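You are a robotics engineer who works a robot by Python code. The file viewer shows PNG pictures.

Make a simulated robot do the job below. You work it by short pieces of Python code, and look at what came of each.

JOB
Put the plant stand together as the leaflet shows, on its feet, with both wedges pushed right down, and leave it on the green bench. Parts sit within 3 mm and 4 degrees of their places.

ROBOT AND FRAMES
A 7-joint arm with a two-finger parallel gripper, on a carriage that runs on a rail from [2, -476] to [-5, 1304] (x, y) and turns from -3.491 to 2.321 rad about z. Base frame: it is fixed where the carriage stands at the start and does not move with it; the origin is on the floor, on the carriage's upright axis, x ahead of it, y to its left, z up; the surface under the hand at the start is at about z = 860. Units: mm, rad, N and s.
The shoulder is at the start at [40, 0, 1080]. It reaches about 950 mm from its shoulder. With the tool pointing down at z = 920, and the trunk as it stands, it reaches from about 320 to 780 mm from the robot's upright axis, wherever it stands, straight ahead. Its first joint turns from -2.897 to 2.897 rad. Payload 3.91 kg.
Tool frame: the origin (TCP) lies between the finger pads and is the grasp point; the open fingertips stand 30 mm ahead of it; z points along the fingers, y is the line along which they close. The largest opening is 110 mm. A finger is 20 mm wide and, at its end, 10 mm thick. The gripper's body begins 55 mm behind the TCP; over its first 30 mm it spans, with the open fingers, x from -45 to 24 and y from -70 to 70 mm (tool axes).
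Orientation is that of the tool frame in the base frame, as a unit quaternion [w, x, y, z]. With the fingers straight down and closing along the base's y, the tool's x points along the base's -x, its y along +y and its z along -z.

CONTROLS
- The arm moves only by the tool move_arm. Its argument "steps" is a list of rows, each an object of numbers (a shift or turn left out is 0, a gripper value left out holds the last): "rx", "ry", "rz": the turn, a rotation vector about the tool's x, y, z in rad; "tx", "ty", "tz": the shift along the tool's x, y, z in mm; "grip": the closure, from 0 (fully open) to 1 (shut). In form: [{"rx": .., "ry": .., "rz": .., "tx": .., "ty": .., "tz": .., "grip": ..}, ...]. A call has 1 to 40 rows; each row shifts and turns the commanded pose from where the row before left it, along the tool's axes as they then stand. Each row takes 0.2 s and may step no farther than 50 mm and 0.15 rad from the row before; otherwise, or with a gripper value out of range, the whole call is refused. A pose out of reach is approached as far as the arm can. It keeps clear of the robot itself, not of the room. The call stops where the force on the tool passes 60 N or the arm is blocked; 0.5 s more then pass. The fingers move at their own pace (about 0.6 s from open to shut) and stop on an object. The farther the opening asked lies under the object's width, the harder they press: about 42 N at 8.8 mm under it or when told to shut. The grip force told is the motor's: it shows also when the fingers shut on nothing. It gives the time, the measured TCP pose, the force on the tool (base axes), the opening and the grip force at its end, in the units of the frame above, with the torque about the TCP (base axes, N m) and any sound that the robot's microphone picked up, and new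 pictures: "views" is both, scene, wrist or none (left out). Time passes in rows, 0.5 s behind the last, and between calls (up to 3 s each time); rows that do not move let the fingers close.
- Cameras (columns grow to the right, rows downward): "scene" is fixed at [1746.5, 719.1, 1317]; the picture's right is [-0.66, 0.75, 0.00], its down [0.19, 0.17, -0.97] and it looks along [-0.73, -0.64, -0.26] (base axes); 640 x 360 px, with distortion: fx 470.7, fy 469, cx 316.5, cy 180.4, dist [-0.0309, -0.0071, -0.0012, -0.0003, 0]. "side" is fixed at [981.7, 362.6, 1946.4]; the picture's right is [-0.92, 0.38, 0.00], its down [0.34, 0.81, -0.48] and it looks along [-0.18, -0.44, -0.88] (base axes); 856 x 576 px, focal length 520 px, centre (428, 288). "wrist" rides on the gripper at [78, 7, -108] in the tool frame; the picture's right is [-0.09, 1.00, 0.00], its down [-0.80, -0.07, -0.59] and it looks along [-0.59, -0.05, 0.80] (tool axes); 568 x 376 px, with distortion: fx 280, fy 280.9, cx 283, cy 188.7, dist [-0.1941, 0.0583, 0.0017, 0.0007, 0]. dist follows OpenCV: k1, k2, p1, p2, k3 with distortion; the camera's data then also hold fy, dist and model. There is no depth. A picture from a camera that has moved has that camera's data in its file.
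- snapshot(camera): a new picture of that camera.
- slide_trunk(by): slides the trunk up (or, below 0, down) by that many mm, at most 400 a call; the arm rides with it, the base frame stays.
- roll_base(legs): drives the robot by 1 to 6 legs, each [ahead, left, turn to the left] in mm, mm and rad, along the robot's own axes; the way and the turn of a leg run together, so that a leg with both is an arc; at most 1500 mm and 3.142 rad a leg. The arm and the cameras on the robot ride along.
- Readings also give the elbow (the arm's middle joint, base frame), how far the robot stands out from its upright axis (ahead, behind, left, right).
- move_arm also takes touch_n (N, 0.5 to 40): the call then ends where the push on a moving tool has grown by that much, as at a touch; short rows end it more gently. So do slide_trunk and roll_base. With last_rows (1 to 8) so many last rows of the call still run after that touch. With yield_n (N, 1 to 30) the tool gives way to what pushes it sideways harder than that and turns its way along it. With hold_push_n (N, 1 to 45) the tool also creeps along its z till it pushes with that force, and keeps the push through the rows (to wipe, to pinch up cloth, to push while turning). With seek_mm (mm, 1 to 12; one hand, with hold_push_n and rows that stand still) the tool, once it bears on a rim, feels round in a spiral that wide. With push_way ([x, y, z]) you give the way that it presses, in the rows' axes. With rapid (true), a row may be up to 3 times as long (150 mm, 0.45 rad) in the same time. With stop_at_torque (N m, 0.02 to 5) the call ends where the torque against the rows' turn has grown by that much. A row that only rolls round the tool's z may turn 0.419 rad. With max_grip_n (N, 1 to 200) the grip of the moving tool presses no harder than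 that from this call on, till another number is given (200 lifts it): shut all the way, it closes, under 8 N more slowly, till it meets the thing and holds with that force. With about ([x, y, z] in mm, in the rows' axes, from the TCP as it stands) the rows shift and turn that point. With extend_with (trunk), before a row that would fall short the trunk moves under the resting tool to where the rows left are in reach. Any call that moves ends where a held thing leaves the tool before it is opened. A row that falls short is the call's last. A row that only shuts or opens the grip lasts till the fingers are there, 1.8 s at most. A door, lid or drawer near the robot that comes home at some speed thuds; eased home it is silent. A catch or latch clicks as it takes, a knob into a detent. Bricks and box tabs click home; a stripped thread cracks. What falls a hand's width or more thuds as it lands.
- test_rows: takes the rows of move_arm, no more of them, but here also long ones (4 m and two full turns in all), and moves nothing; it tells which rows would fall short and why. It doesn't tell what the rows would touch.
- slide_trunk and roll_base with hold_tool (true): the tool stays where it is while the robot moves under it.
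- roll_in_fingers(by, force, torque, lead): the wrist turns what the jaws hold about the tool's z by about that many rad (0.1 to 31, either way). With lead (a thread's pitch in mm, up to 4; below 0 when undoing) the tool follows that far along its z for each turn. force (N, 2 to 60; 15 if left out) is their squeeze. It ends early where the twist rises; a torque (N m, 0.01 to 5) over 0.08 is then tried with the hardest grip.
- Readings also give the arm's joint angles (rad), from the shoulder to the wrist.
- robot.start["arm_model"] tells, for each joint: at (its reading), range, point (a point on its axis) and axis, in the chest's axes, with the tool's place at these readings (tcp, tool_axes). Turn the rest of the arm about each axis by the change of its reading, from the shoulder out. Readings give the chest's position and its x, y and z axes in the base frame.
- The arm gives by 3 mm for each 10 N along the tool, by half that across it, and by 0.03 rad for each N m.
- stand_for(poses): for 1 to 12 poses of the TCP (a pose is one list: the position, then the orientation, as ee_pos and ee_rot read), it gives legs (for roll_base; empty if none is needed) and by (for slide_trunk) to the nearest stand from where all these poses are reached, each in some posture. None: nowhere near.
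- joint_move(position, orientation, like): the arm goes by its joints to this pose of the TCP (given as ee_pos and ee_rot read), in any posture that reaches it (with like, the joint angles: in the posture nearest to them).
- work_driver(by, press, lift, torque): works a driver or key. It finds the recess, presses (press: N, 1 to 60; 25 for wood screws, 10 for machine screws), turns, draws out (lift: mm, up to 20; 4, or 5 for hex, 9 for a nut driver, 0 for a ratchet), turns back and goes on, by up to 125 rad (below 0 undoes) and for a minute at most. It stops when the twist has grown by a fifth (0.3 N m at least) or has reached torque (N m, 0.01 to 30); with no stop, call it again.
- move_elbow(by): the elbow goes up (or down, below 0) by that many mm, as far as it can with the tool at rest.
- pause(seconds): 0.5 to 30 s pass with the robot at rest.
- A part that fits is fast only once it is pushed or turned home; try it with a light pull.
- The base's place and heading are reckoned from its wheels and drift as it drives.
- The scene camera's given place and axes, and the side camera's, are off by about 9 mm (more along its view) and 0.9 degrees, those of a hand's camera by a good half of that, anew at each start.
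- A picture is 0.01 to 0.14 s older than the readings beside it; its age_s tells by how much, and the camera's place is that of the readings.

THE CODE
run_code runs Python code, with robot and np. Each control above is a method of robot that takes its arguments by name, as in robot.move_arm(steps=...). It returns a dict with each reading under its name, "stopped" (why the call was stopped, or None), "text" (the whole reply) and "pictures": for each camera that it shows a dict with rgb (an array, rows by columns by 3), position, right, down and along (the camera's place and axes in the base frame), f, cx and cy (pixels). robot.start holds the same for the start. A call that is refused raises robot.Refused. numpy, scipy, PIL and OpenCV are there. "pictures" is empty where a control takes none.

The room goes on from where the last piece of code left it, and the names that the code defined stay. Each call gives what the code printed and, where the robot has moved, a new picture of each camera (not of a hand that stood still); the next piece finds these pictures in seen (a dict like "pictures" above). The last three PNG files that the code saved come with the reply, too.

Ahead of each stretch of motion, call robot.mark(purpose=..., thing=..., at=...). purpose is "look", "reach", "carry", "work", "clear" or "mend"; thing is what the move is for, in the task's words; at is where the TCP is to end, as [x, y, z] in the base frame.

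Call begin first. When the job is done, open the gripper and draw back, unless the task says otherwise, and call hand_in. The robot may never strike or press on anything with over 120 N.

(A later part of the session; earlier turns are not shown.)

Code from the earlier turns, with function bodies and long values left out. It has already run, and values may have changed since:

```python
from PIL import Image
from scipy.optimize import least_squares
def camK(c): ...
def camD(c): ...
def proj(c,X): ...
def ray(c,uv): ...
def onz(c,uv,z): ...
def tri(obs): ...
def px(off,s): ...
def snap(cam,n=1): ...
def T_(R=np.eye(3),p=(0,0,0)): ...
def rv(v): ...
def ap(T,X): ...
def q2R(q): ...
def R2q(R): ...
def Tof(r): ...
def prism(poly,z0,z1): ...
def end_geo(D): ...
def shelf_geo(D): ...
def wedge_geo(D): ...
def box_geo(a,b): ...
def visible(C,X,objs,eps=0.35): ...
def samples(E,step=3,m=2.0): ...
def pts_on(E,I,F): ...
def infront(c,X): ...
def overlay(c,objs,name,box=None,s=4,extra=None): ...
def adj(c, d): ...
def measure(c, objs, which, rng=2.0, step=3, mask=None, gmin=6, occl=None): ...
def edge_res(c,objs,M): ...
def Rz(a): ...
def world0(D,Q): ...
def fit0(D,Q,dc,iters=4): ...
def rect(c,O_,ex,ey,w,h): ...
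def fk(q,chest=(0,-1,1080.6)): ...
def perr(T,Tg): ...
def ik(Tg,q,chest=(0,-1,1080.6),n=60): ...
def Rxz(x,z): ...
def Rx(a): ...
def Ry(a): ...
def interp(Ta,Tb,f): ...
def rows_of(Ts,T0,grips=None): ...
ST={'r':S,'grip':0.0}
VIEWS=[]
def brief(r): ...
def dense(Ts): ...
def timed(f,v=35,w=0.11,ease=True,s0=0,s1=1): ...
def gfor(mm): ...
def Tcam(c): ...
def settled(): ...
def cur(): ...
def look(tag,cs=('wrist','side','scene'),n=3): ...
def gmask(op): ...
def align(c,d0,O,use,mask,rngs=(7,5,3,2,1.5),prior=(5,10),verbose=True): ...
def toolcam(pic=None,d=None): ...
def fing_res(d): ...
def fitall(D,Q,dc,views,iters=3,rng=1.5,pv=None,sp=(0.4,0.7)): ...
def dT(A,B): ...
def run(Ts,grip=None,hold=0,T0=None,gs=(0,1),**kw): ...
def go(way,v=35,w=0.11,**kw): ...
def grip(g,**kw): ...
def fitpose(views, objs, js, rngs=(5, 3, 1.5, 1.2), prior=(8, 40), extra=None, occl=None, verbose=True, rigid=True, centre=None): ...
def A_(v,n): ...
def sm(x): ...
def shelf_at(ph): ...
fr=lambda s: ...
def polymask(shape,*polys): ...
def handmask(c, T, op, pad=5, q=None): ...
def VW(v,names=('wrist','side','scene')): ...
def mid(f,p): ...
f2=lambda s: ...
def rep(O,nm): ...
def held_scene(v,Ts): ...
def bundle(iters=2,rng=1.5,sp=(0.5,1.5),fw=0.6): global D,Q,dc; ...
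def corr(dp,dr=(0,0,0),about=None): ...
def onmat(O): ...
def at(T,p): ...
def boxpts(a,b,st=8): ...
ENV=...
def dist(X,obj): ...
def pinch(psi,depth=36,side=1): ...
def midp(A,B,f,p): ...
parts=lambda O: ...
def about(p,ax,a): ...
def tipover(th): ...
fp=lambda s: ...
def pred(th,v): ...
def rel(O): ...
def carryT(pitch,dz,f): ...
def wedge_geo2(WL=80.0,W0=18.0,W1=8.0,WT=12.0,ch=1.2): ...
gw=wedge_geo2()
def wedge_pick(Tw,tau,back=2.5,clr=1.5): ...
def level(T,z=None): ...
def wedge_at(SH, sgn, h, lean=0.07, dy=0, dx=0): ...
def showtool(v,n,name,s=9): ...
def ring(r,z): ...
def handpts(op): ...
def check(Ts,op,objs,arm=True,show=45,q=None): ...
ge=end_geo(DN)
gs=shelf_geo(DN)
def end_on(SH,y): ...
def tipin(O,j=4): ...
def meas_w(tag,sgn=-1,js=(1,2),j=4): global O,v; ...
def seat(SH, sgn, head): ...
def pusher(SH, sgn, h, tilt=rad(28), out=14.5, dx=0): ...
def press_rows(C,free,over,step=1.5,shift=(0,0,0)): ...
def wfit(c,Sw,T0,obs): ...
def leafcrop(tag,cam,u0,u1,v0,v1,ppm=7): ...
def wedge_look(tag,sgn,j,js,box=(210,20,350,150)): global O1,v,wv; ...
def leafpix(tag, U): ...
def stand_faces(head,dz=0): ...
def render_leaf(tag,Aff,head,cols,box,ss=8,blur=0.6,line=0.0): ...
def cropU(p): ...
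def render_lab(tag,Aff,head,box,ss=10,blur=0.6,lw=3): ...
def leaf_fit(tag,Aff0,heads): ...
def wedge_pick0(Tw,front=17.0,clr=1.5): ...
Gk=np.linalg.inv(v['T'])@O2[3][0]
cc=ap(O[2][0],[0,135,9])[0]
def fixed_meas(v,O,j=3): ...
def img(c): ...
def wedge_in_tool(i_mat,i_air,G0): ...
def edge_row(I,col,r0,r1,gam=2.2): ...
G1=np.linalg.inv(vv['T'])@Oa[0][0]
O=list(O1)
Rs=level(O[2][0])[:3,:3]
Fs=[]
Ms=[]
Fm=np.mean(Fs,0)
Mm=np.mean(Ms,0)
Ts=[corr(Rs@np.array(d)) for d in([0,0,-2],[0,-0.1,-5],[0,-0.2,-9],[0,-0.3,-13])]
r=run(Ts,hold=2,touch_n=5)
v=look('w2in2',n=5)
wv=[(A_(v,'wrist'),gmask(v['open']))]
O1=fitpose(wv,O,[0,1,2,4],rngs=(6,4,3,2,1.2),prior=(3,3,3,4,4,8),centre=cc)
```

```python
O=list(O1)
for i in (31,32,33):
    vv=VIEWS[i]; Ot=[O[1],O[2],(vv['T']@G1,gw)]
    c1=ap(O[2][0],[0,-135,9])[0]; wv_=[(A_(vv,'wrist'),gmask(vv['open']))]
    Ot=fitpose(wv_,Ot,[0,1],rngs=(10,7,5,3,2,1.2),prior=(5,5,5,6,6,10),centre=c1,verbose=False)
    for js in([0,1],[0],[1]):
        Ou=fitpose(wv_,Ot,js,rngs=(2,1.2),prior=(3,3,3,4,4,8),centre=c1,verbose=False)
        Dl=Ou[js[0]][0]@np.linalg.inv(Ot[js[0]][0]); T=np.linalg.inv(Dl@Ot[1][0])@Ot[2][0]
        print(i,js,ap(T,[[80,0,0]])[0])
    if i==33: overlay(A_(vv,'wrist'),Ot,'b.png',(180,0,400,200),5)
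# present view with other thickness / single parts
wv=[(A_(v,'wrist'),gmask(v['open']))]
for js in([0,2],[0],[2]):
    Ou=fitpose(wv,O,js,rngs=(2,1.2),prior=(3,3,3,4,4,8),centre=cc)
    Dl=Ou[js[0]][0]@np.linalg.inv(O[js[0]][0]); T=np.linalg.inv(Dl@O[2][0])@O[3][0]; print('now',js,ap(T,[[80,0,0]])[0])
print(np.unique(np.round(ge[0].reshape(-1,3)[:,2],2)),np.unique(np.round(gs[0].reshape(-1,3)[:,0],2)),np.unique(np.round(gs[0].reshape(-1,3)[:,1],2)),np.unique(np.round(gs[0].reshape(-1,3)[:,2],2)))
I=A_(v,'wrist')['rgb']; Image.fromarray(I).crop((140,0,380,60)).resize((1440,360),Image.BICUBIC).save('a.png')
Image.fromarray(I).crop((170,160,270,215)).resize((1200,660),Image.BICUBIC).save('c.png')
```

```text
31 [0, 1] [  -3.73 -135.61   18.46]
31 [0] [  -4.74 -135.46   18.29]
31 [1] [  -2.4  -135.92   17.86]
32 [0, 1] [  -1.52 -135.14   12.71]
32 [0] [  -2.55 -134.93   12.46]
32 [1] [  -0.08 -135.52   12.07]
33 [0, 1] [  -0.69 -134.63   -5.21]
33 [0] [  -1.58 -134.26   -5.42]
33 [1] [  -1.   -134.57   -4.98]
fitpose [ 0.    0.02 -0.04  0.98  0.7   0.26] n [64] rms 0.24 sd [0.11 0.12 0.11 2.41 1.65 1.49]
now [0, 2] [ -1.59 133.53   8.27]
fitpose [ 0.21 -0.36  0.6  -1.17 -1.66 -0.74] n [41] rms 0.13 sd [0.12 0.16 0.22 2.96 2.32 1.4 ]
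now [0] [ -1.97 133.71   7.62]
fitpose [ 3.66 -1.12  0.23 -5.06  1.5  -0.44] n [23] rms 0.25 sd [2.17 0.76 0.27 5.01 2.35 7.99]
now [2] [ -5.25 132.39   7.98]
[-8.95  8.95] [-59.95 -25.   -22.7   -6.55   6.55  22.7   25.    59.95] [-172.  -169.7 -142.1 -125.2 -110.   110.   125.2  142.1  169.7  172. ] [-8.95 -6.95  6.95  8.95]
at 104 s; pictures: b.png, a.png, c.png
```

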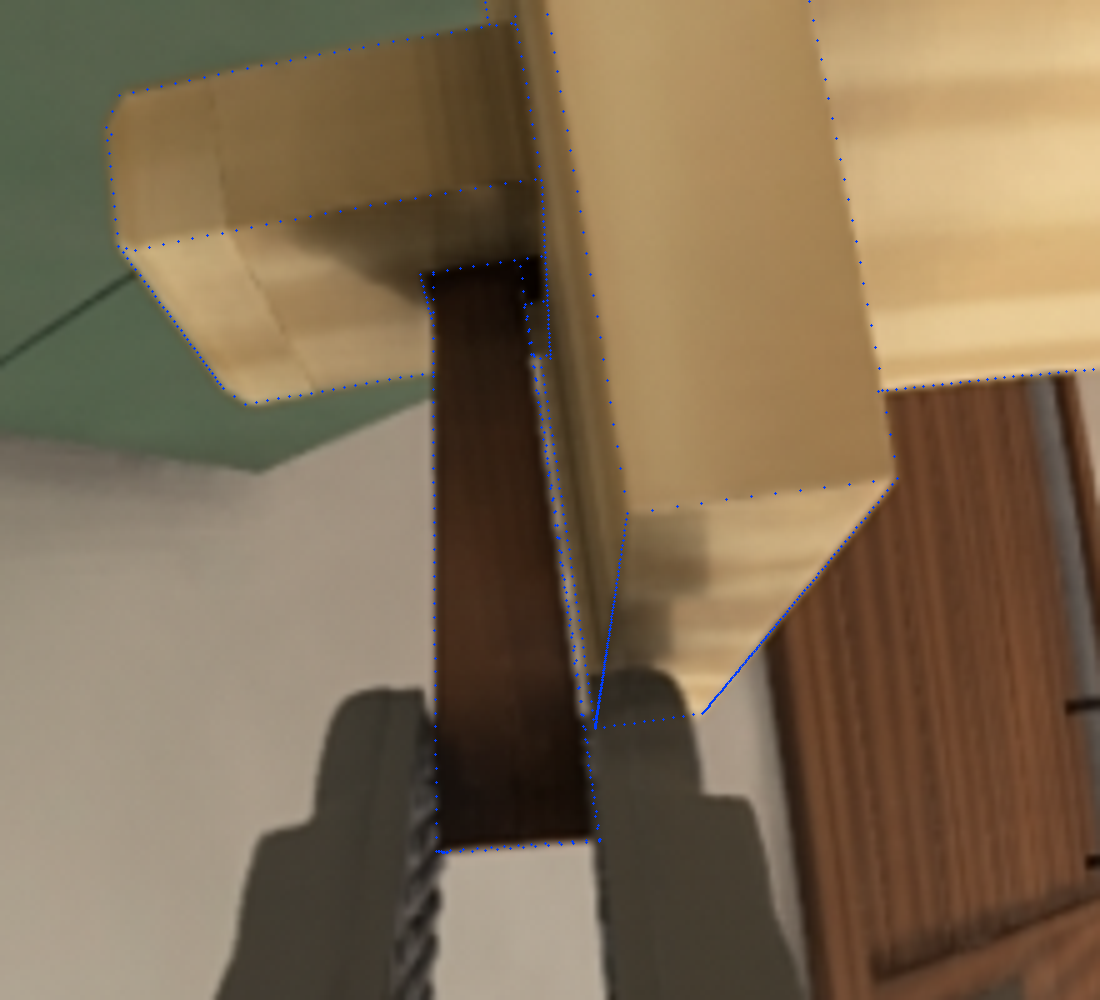

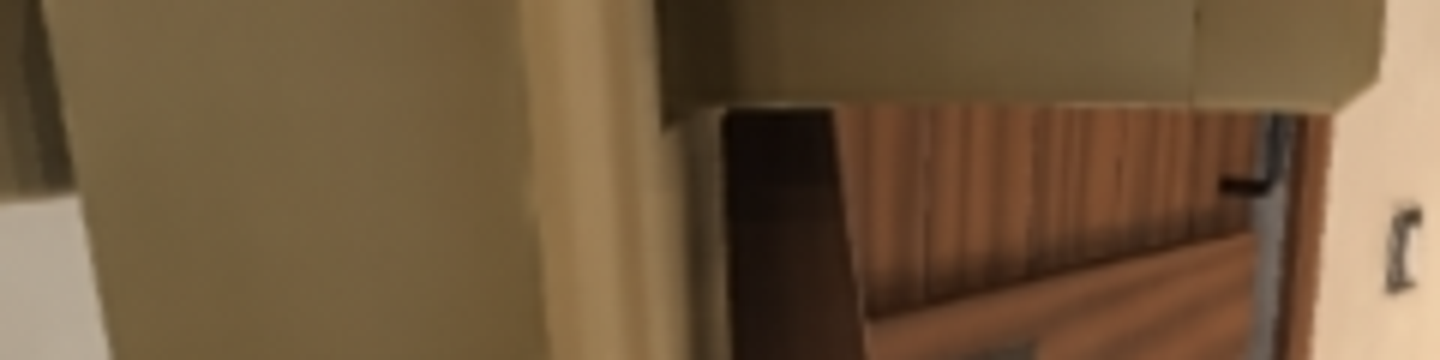

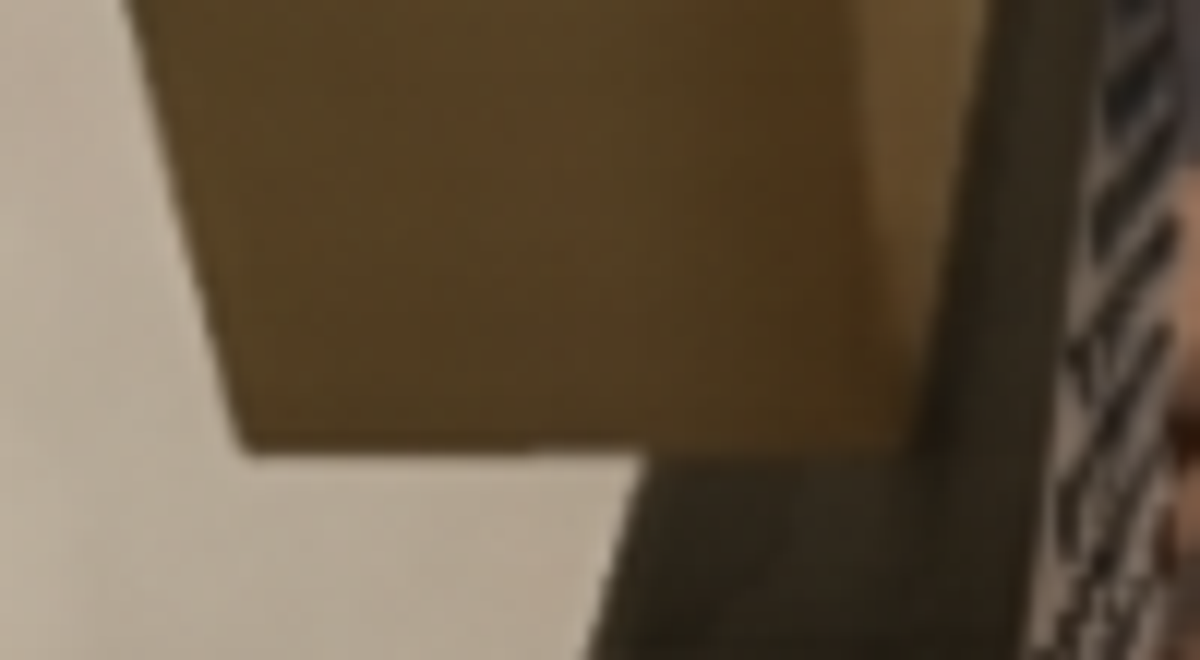

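```python
robot.mark(purpose='mend',thing='second wedge, caught on the rim of its hole',at=[float(x) for x in ST['cmd'][:3,3]+Rs@np.array([-2,0.5,-12])])
r=run([corr(Rs@np.array([0,0,2.2])),corr(Rs@np.array([-2.0,0.6,2.8]))],hold=1)
v=look('w2re',n=5); O[3]=(v['T']@Gk,gw)
wv=[(A_(v,'wrist'),gmask(v['open']))]
O1=fitpose(wv,O,[0,1,2,4],rngs=(6,4,3,2,1.2),prior=(3,3,3,4,4,8),centre=cc); print(tipin(O1,3))
overlay(A_(v,'wrist'),O1,'a.png',(100,0,380,240),4)
I=img(A_(v,'side')); print(np.round(I[216:227,407:421,1]).astype(int))
```

```text
t 104.5 pos [ 723.3 -276.7 1036.5] x [-0.039, -0.06, -0.997] z [0.824, -0.566, 0.002] F [-0.4, -0.2, -0.8] M [-0.01, -0.03, -0.01] open 16.4 41.5 
  q [-0.51, 1.48, -1.37, 1.719, 0.244, -0.623, 1.127] elbow [392.4, 152.1, 1108.9] chest [-0.3, -0.1, 1081.6] stopped None
  | joints allow a turn about the tool's z of: [5.061, -5.236]
  rows 3 settled [ 722.13 -276.51 1036.52] minus target [-1.48  0.44 -1.05 -2.18 -0.19 -1.23]
fitpose [-1.13  0.24 -0.4  -4.4  -1.17 -1.12] n [65] rms 0.22 sd [0.13 0.16 0.13 2.67 1.92 1.6 ]
(array([ -3.9 , 133.95,  10.41,  -4.22, 139.98,  90.18]), [0.004, -0.075, -0.997], [-1.0, -0.001, -0.004])
[[ 87  87  83  81  68  43  42  43  46  46  39  50  49  51]
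 [ 84  85  80  77  70  47  44  43  44  44  40  51  41  48]
 [ 81  76  75  74  70  53  49  50  49  45  36  48  41  49]
 [ 92  85  81  76  70  51  51  53  54  48  34  46  42  45]
 [ 92  86  79  77  78  51  48  46  47  46  31  42  40  39]
 [104  99  93  89  79  40  35  43  46  48  28  45  48  48]
 [119 105  94  88  77  35  26  34  36  36  33  50  48  53]
 [130 124 117 107  55  24  22  16  11  22  69  56  62  64]
 [136 130 127 127  88  50  38  39  12  29  77  56  63  68]
 [137 131 128 129 130 136 125 124  78  92 116  77  73  73]
 [147 141 135 134 133 126 125 129 141 143 103  91  88  87]]
at 105 s; pictures: scene, wrist, side, a.png
```

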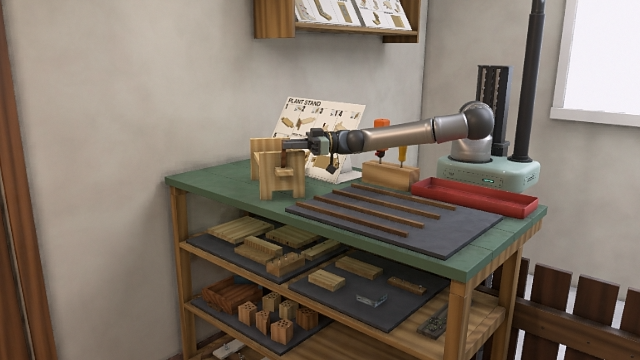

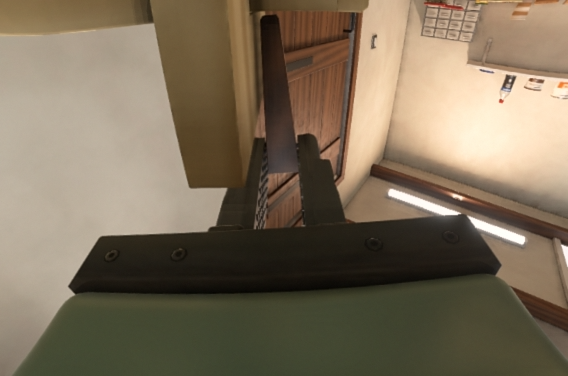

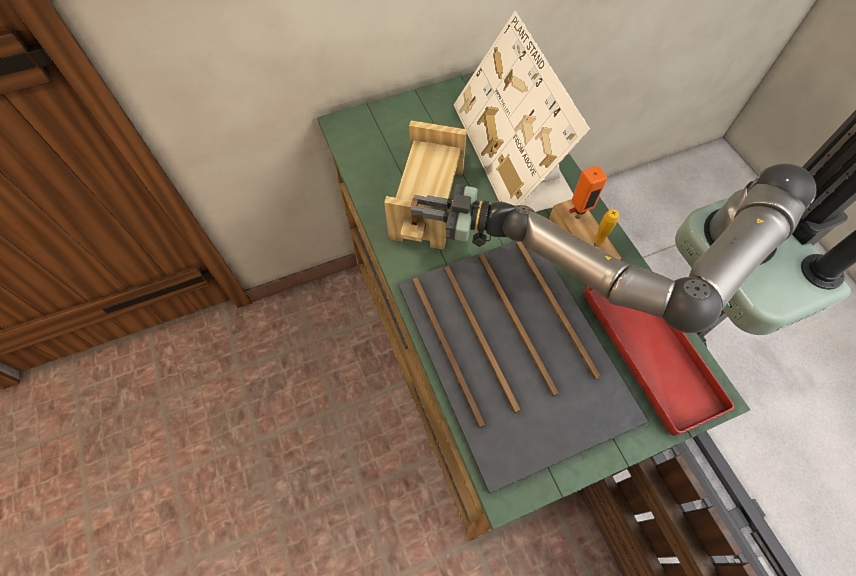

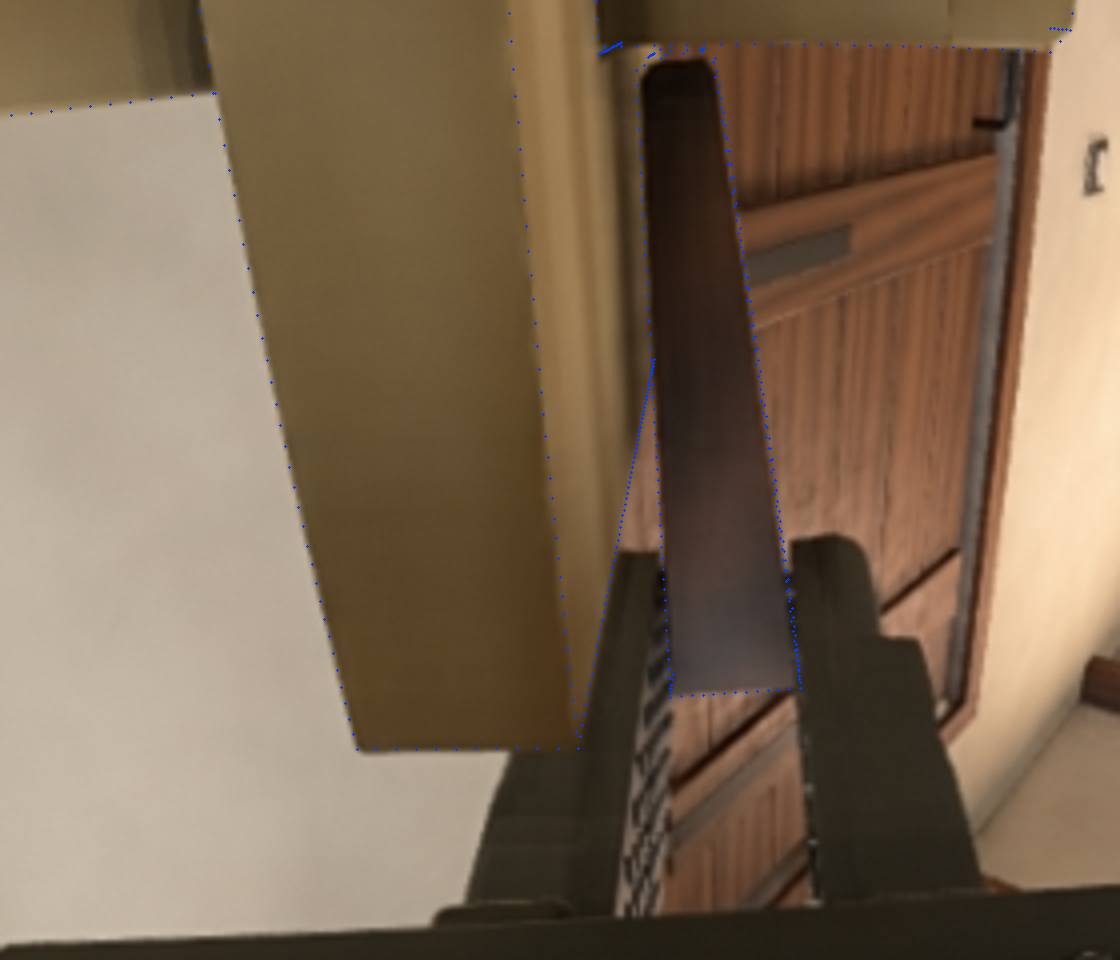

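```python
O=list(O1)
Ts=[corr(Rs@np.array(d)) for d in([0.35,0,-1.5],[0.35,0,-4],[0.35,-0.1,-8],[0.35,-0.2,-12],[0.35,-0.3,-15.5])]
r=run(Ts,hold=2,touch_n=5)
v=look('w2in3',n=5); O[3]=(v['T']@Gk,gw)
wv=[(A_(v,'wrist'),gmask(v['open']))]
O1=fitpose(wv,O,[0,1,2,4],rngs=(6,4,3,2,1.2),prior=(3,3,3,4,4,8),centre=cc); print(tipin(O1,3))
overlay(A_(v,'wrist'),O1,'a.png',(100,0,380,240),4)
check([v['T']],24,{n:o for n,o in parts(O1).items() if n!='w1'},arm=False)
```

```text
t 106.1 pos [ 723.  -277.4 1021. ] x [-0.041, -0.06, -0.997] z [0.823, -0.569, 0.0] F [0.0, 0.0, -0.5] M [-0.03, -0.01, -0.02] open 16.4 41.8 
  q [-0.508, 1.511, -1.36, 1.714, 0.283, -0.627, 1.119] elbow [391.1, 155.1, 1098.7] chest [-0.2, -0.2, 1081.6] stopped None
  | mean force: [-0.05, -0.41, -0.4]
  | joints allow a turn about the tool's z of: [5.061, -5.061]
  rows 7 settled [ 722.17 -277.18 1020.31] minus target [-1.56  0.21 -1.75 -0.97  0.16 -0.97]
fitpose [-0.14 -0.6  -0.68  1.32  0.41 -0.38] n [78] rms 0.23 sd [0.1  0.1  0.09 1.84 1.38 1.31]
(array([ -3.71, 134.  ,  -5.14,  -4.05, 140.03,  74.63]), [0.004, -0.075, -0.997], [-1.0, -0.001, -0.004])
{'fingers-A': (1.1, 0), 'body-A': (15.1, 0), 'body-shelf': (42.6, 0)} of 1 reach 0 q [-0.51  1.51 -1.36  1.71  0.28 -0.63  1.12]
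at 106 s; pictures: scene, wrist, side, a.png
```

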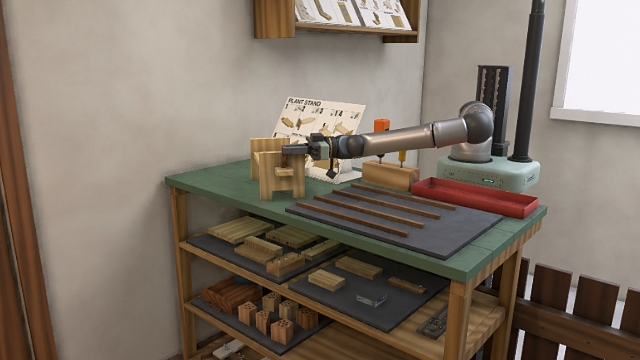

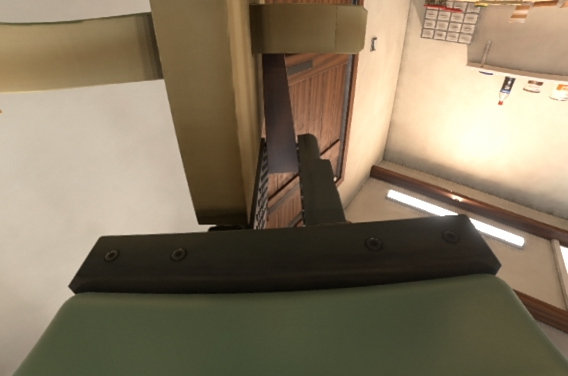

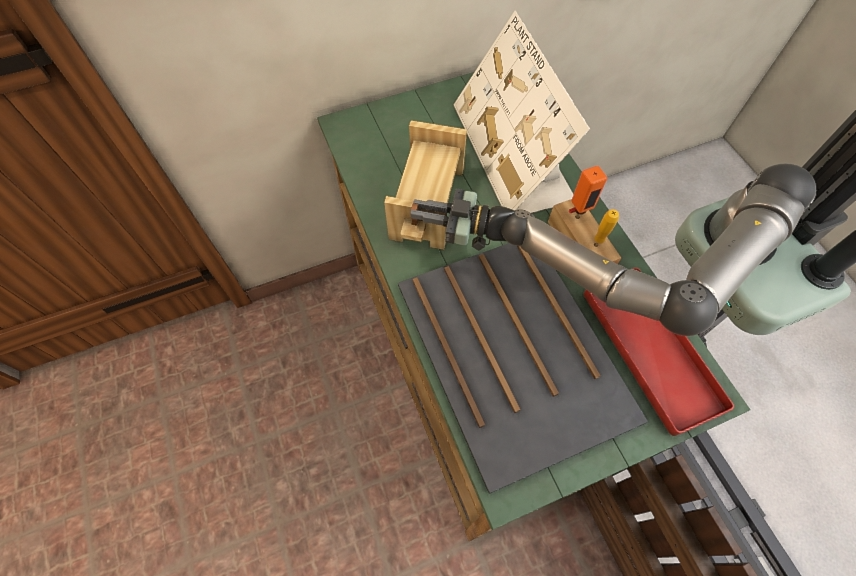

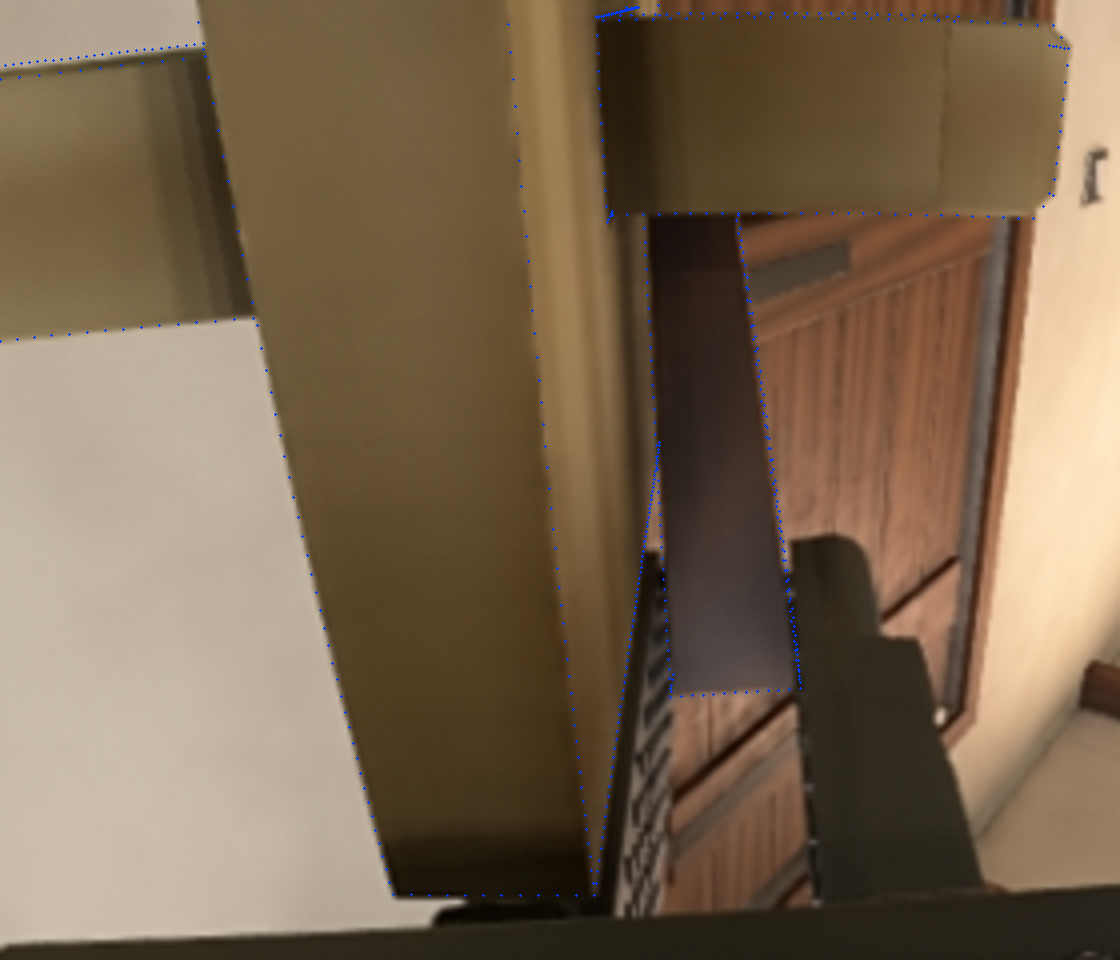

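```python
O=list(O1)
robot.mark(purpose='carry',thing='second wedge',at=[float(x) for x in ST['cmd'][:3,3]])
r=run([corr([0,0,1.0])],grip=gfor(25),hold=3)
v=look('w2drop',n=5)
O1=list(O); O1[3]=(seat(O[2][0]@T_(p=[-2,0,0]),+1,33),gw)
wv=[(A_(v,'wrist'),gmask(v['open']))]
O1=fitpose(wv,O1,[0,1,2,3,4],rngs=(4,3,2,1.2),prior=(3,3,3,4,4,8),centre=cc)
overlay(A_(v,'wrist'),O1,'a.png',(100,0,380,240),4)
print(tipin(O1,3))
```

```text
t 107.0 pos [ 722.5 -278.8 1022.4] x [-0.041, -0.06, -0.997] z [0.823, -0.569, 0.0] F [0.1, -1.2, -0.6] M [0.02, -0.02, 0.03] open 25.1 0.1 
  q [-0.508, 1.508, -1.36, 1.714, 0.281, -0.627, 1.119] elbow [391.1, 155.1, 1098.7] chest [-0.2, -0.2, 1081.6] stopped None
  | mean force: [-0.1, 0.11, -0.34]
  | joints allow a turn about the tool's z of: [5.061, -5.061]
  rows 4 settled [ 722.33 -278.48 1022.63] minus target [-1.4  -1.1  -0.43 -1.71 -0.69 -0.57]
fitpose [ 0.27 -1.27  1.46 -1.18 -1.11  1.31] n [82] rms 0.22 sd [0.13 0.11 0.1  2.34 1.62 1.35]
(array([ -2.  , 132.  , -37.84,  -2.  , 136.99,  42.  ]), [0.0, -0.062, -0.998], [-1.0, -0.0, 0.0])
at 107 s; pictures: scene, wrist, side, a.png
```

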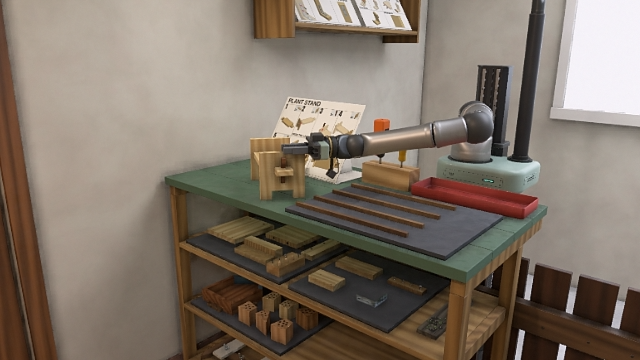

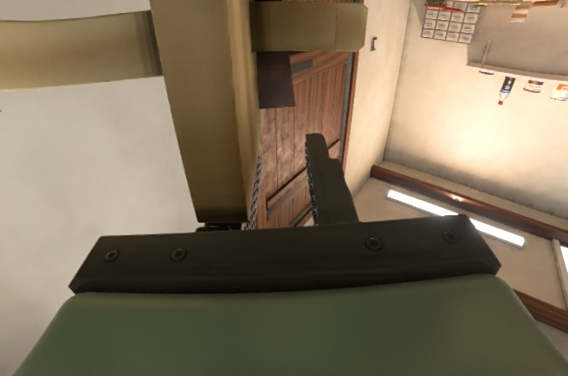

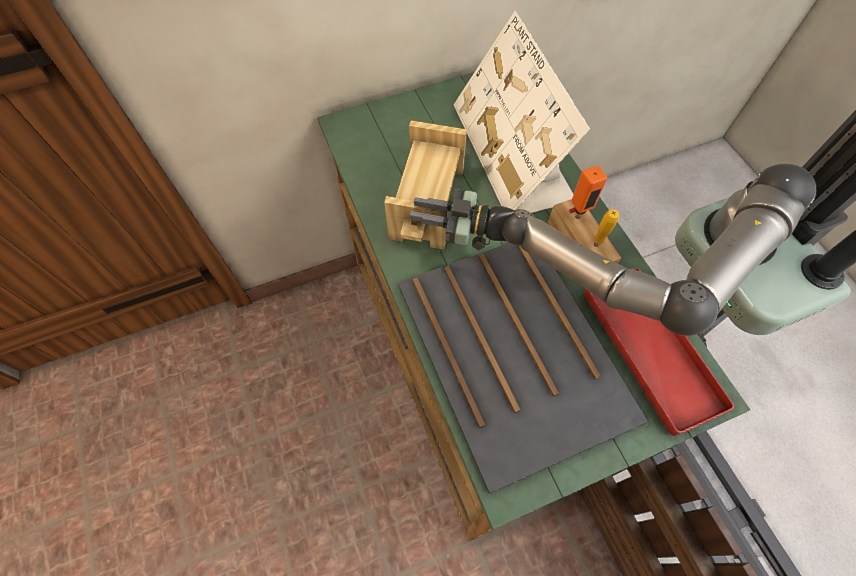

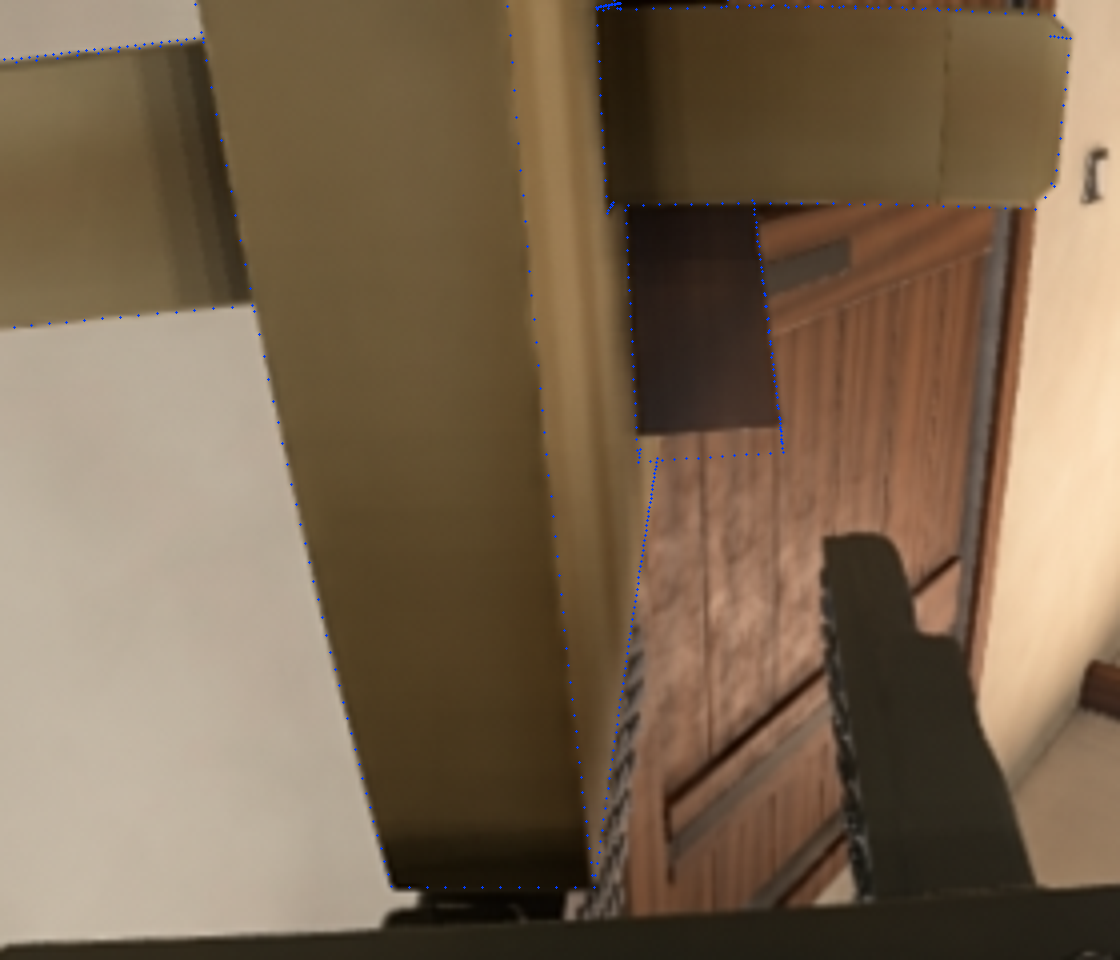

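```python
O1[3]=(seat(O1[2][0]@T_(p=[-2,0,0]),+1,30),gw)
O1=fitpose(wv,O1,[3],rngs=(4,3,2,1.2),prior=(0.3,0.3,4,15,15,8),centre=cc); print(tipin(O1,3))
overlay(A_(v,'wrist'),O1,'a.png',(230,0,330,130),8)
O=list(O1)
# stand as the wrist camera sees it, less its 2 mm bias
SH=level(O[2][0])@T_(p=[-2,0,0]); print(SH[:3,3])
Tp1=pusher(SH,+1,58,out=15); Tp2=pusher(SH,+1,40,out=14.5)
T0=ST['cmd']
print('edge now',ap(np.linalg.inv(SH)@T0,[[10,0,30]]))
Ts=timed(dense([T0,interp(T0,Tp1,0.5)@T_(p=[-3,0,0]),Tp1,Tp2]),25,0.1)
ops=25*(1-np.clip(np.arange(1,len(Ts)+1)/len(Ts)/0.55,0,1))
for T,o_ in zip(Ts,ops): print(ap(np.linalg.inv(SH)@T,[[10,0,30]])[0],o_)
PT=parts(O)
q=check(Ts,ops,{**ENV,**PT},show=45)
for T,o_ in zip(Ts,ops): check([T],o_,PT,arm=False,show=12)
for h in (30,26,22): check([pusher(SH,+1,h)],0,{**ENV,**PT},show=25)
print(robot.test_rows(steps=rows_of(Ts+[pusher(SH,+1,22)],T0,None))['text'])
```

```text
fitpose [-0.04 -0.05 -0.37 -1.89  1.03 -0.11] n [12] rms 0.1 sd [ 0.25  0.23  0.16 10.85 12.54  7.87]
(array([ -2.  , 131.83, -41.21,  -2.01, 136.99,  38.63]), [0.0, -0.065, -0.998], [-1.0, 0.0, -0.0])
[ 666.51 -408.48  954.47]
edge now [[  3.03 139.72  58.55]]
[  3.57 139.83  58.8 ] 21.503496503496503
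[  4.61 140.06  59.34] 18.006993006993007
[  5.55 140.35  59.98] 14.51048951048951
[  6.1  140.65  60.61] 11.013986013986013
[  6.26 140.94  61.23] 7.517482517482518
[  6.05 141.24  61.84] 4.020979020979021
[  5.43 141.58  62.43] 0.5244755244755289
[  4.46 141.98  63.08] 0.0
[  3.25 142.41  63.92] 0.0
[  1.89 142.82  65.  ] 0.0
[  0.46 143.15  66.33] 0.0
[  0.06 142.72  57.92] 0.0
[  0.  142.5  49. ] 0.0
{'fingers-A': (3.8, 0), 'fingers-shelf': (38.8, 12), 'fingers-w1': (10.2, 12), 'body-A': (14.3, 1), 'cam-battens': (42.1, 0)} of 13 reach 684 q [ 0.27  0.88 -0.14  1.02 -0.1   0.79  0.3 ]
{'fingers-A': (3.8, 0)} of 1 reach 0 q [-0.51  1.51 -1.36  1.71  0.28 -0.63  1.12]
{'fingers-A': (4.2, 0)} of 1 reach 0 q [-0.51  1.51 -1.36  1.71  0.28 -0.63  1.12]
{'fingers-A': (5.0, 0)} of 1 reach 0 q [-0.51  1.51 -1.36  1.71  0.28 -0.63  1.12]
{'fingers-A': (5.5, 0)} of 1 reach 0 q [-0.51  1.51 -1.36  1.71  0.28 -0.63  1.12]
{'fingers-A': (6.3, 0)} of 1 reach 0 q [-0.51  1.51 -1.36  1.71  0.28 -0.63  1.12]
{'fingers-A': (6.8, 0)} of 1 reach 0 q [-0.51  1.51 -1.36  1.71  0.28 -0.63  1.12]
{'fingers-A': (7.7, 0)} of 1 reach 0 q [-0.51  1.51 -1.36  1.71  0.28 -0.63  1.12]
{'fingers-A': (8.5, 0)} of 1 reach 0 q [-0.51  1.51 -1.36  1.71  0.28 -0.63  1.12]
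{'fingers-A': (9.4, 0)} of 1 reach 0 q [-0.51  1.51 -1.36  1.71  0.28 -0.63  1.12]
{'fingers-A': (10.5, 0)} of 1 reach 0 q [-0.51  1.51 -1.36  1.71  0.28 -0.63  1.12]
{'fingers-A': (11.9, 0)} of 1 reach 0 q [-0.51  1.51 -1.36  1.71  0.28 -0.63  1.12]
{'fingers-A': (4.8, 0)} of 1 reach 0 q [-0.51  1.51 -1.36  1.71  0.28 -0.63  1.12]
{'fingers-A': (3.9, 0), 'fingers-w1': (10.2, 0)} of 1 reach 0 q [-0.51  1.51 -1.36  1.71  0.28 -0.63  1.12]
{'fingers-A': (1.5, 0), 'fingers-w1': (0.2, 0)} of 1 reach 680 q [ 0.15  0.69 -0.23  1.46 -0.92  0.19  1.1 ]
{'fingers-A': (-2.0, 0), 'fingers-shelf': (24.8, 0), 'fingers-w1': (-3.8, 0)} of 1 reach 680 q [ 0.15  0.69 -0.23  1.45 -0.92  0.19  1.1 ]
{'fingers-A': (-2.0, 0), 'fingers-shelf': (20.8, 0), 'fingers-w1': (-5.9, 0)} of 1 reach 679 q [ 0.16  0.7  -0.22  1.45 -0.92  0.19  1.1 ]
every row is in reach
at 107 s; pictures: scene, wrist, side, a.png
```

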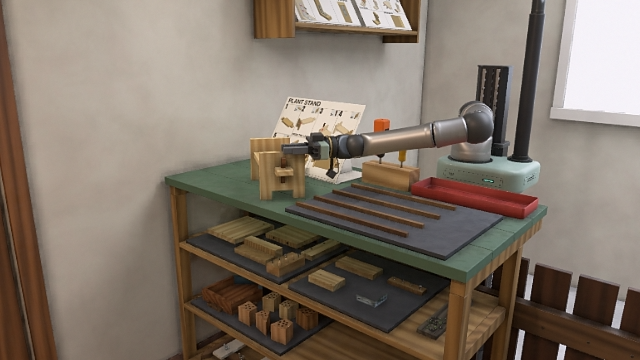

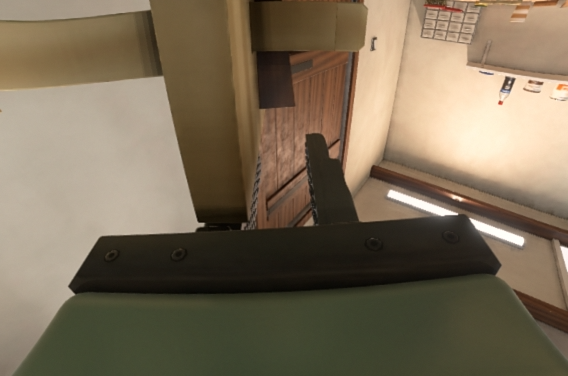

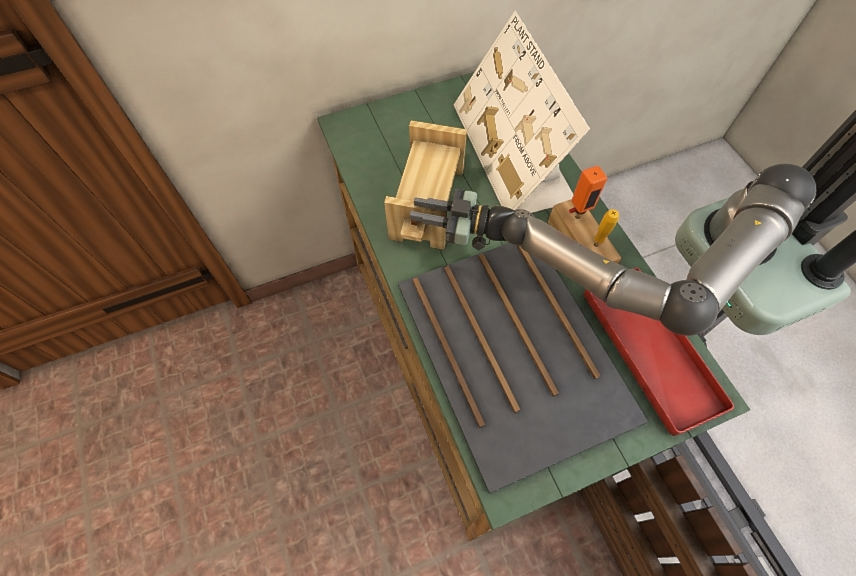

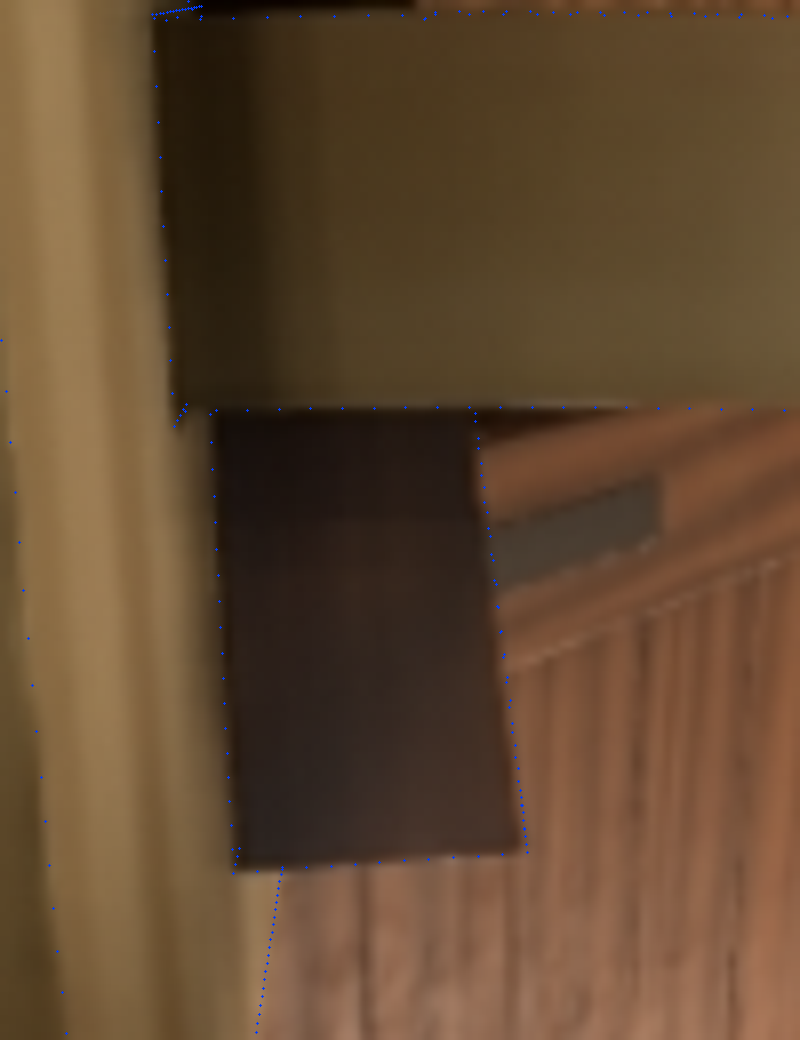

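```python
c=A_(v,'wrist'); Ti=np.linalg.inv(v['T'])
def backp(u,xpl=10):
    o=least_squares(lambda p:proj(c,ap(v['T'],[[xpl,p[0],p[1]]]))[0]-np.array(u),[15,10]); return o.x
for u in [(306,135),(318,134),(324,139),(329,157),(338,159),(343,166),(345,181),(350,195),(357,218),(314,200),(317,222)]: print(u,backp(u))
Image.fromarray(c['rgb']).crop((290,120,380,235)).resize((900,1150),Image.BICUBIC).save('a.png')
Image.fromarray(A_(v,'side')['rgb']).crop((385,175,495,255)).resize((1100,800),Image.BICUBIC).save('b.png')
def flat(SH,h,out=20.5,zz=23):
    R=Rx(-0.0625)@Rxz([0,0,-1],[1,0,0])
    return SH@T_(R,np.array([0,128+out,9+h])-R@[10,0,zz])
for h in (47,40,30,26): check([flat(SH,h)],0,{**ENV,**PT},show=45)
print(dT(ST['cmd'],flat(SH,47)))
```

```text
(306, 135) [14.03 27.72]
(318, 134) [20.55 27.96]
(324, 139) [23.02 21.53]
(329, 157) [23.08  2.77]
(338, 159) [26.93  0.46]
(343, 166) [28.14 -5.77]
(345, 181) [ 26.97 -17.18]
(350, 195) [ 27.24 -26.52]
(357, 218) [ 27.24 -39.46]
(314, 200) [ 13.32 -28.09]
(317, 222) [ 13.31 -40.09]
{'fingers-A': (2.8, 0), 'fingers-w1': (17.5, 0), 'body-A': (10.5, 0), 'body-shelf': (39.4, 0), 'cam-battens': (35.0, 0)} of 1 reach 549 q [-0.45  1.32 -1.16  1.68  0.38 -0.67  0.79]
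{'fingers-A': (2.7, 0), 'fingers-shelf': (38.2, 0), 'fingers-w1': (10.5, 0), 'body-A': (10.4, 0), 'body-shelf': (33.6, 0), 'cam-mat': (38.5, 0), 'cam-battens': (28.5, 0)} of 1 reach 550 q [-0.45  1.34 -1.16  1.68  0.39 -0.67  0.79]
{'fingers-A': (2.7, 0), 'fingers-shelf': (28.2, 0), 'fingers-w1': (0.5, 0), 'body-A': (10.3, 0), 'body-shelf': (26.3, 0), 'cam-mat': (28.5, 0), 'cam-bench': (38.5, 0), 'cam-battens': (19.8, 0)} of 1 reach 551 q [-0.44  1.36 -1.15  1.68  0.41 -0.68  0.79]
{'fingers-A': (2.7, 0), 'fingers-shelf': (24.2, 0), 'fingers-w1': (-3.4, 0), 'body-A': (10.2, 0), 'body-shelf': (23.9, 0), 'cam-mat': (24.5, 0), 'cam-bench': (34.5, 0), 'cam-battens': (16.7, 0)} of 1 reach 552 q [-0.44  1.37 -1.15  1.67  0.42 -0.68  0.79]
[-8.14 -4.9   2.61 -6.05  6.79 -1.4 ]
at 107 s; pictures: a.png, b.png
```

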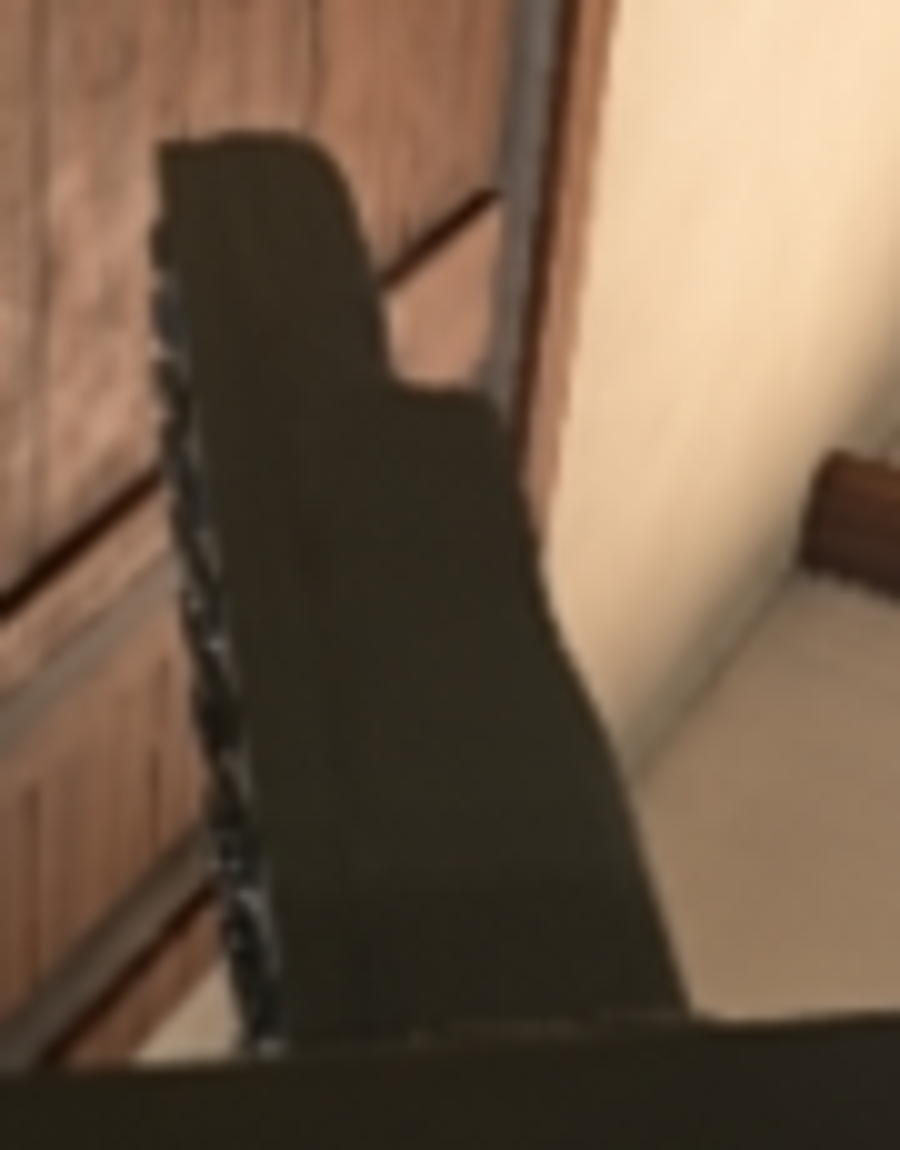

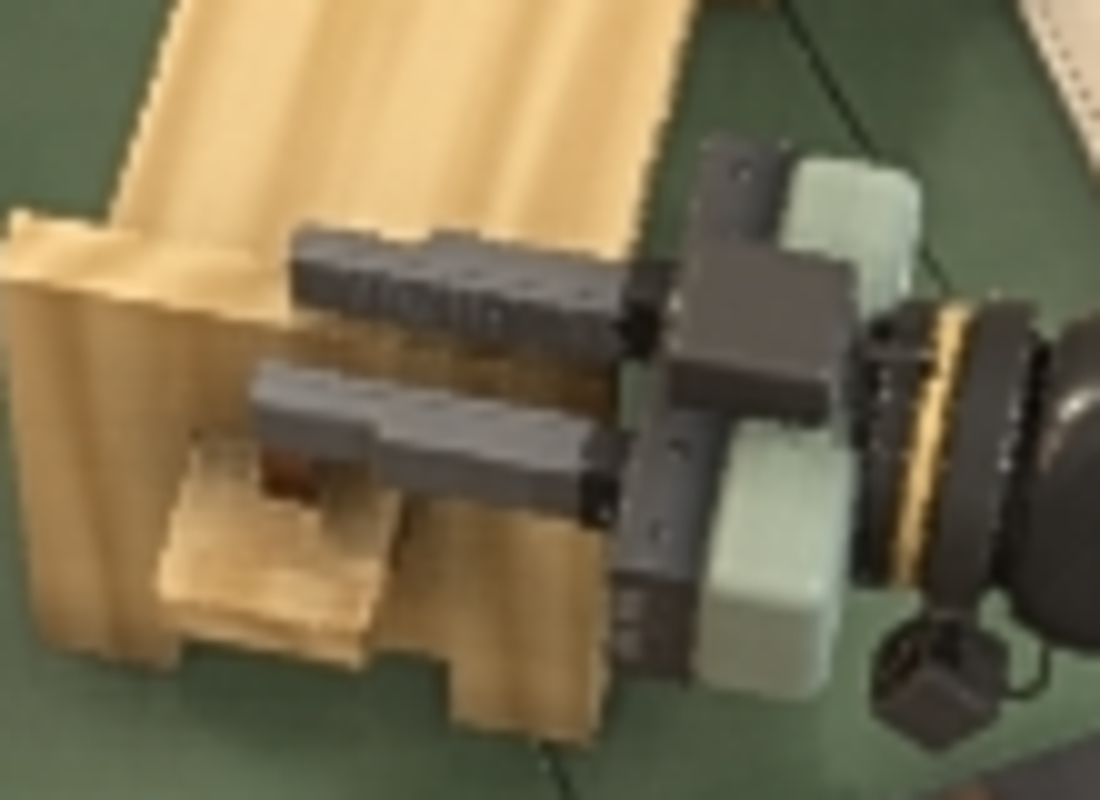

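```python
def tocmd(Tg):
    # commanded pose that should bring the measured pose v['T'] to Tg
    return Tg@np.linalg.inv(v['T'])@ST['cmd']
Ta=tocmd(flat(SH,50,out=17.5,zz=23)); Tb=tocmd(flat(SH,47.5,out=18.3,zz=22.5)); Tc=tocmd(flat(SH,35,out=18.3,zz=22.5))
T0=ST['cmd']
Ts=[interp(T0,Ta,0.3),interp(T0,Ta,0.65),Ta,interp(Ta,Tb,0.5),Tb,interp(Tb,Tc,0.3),interp(Tb,Tc,0.7),Tc]
robot.mark(purpose='work',thing='push the second wedge right down',at=[float(x) for x in tocmd(flat(SH,28,out=18.3,zz=22.5))[:3,3]])
r=run(Ts,grip=1.0,gs=(0,0.38),hold=1,touch_n=5)
def wl2(tag):
    global v,wv,O1
    v=look(tag,n=5); wv=[(A_(v,'wrist'),gmask(max(v['open'],0)))]
    O1=fitpose(wv,O1,[0,1,2,3,4],rngs=(4,3,2,1.2),prior=(3,3,3,4,4,8),centre=cc)
    O1=fitpose(wv,O1,[3],rngs=(4,3,2,1.2),prior=(0.3,0.3,4,15,15,8),centre=cc); print(tipin(O1,3))
    print('finger underside in shelf',ap(np.linalg.inv(O1[2][0])@v['T'],[[10,0,22.5]]))
    overlay(A_(v,'wrist'),O1,'a.png',(200,30,380,190),6)
wl2('w2push0')
```

```text
t 109.0 pos [ 731.4 -273.6 1007.9] x [-0.034, -0.056, -0.998] z [0.823, -0.569, 0.004] F [0.5, 0.7, 0.6] M [0.0, -0.01, 0.01] open 0.0 32.4 
  q [-0.503, 1.539, -1.351, 1.676, 0.33, -0.604, 1.103] elbow [392.3, 150.6, 1087.8] chest [-0.2, -0.3, 1081.6] stopped None
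  | joints allow a turn about the tool's z of: [4.887, -5.061]
  rows 9 settled [ 731.43 -272.94 1007.31] minus target [-1.01  0.55 -1.59 -1.48 -1.13 -4.06]
fitpose [-0.21  2.04 -1.35 -2.77  0.57 -0.37] n [153] rms 0.27 sd [0.08 0.08 0.05 0.34 0.7  1.07]
fitpose [ 0.31 -0.18  0.19  8.27 -0.04 -0.09] n [24] rms 0.22 sd [ 0.32  0.26  0.29 10.09 11.67  7.65]
(array([ -1.86, 132.19, -41.02,  -1.5 , 136.81,  38.84]), [-0.004, -0.058, -0.998], [-1.0, 0.0, 0.004])
finger underside in shelf [[ -1.35 146.3   43.67]]
at 109 s; pictures: scene, wrist, side, a.png
```

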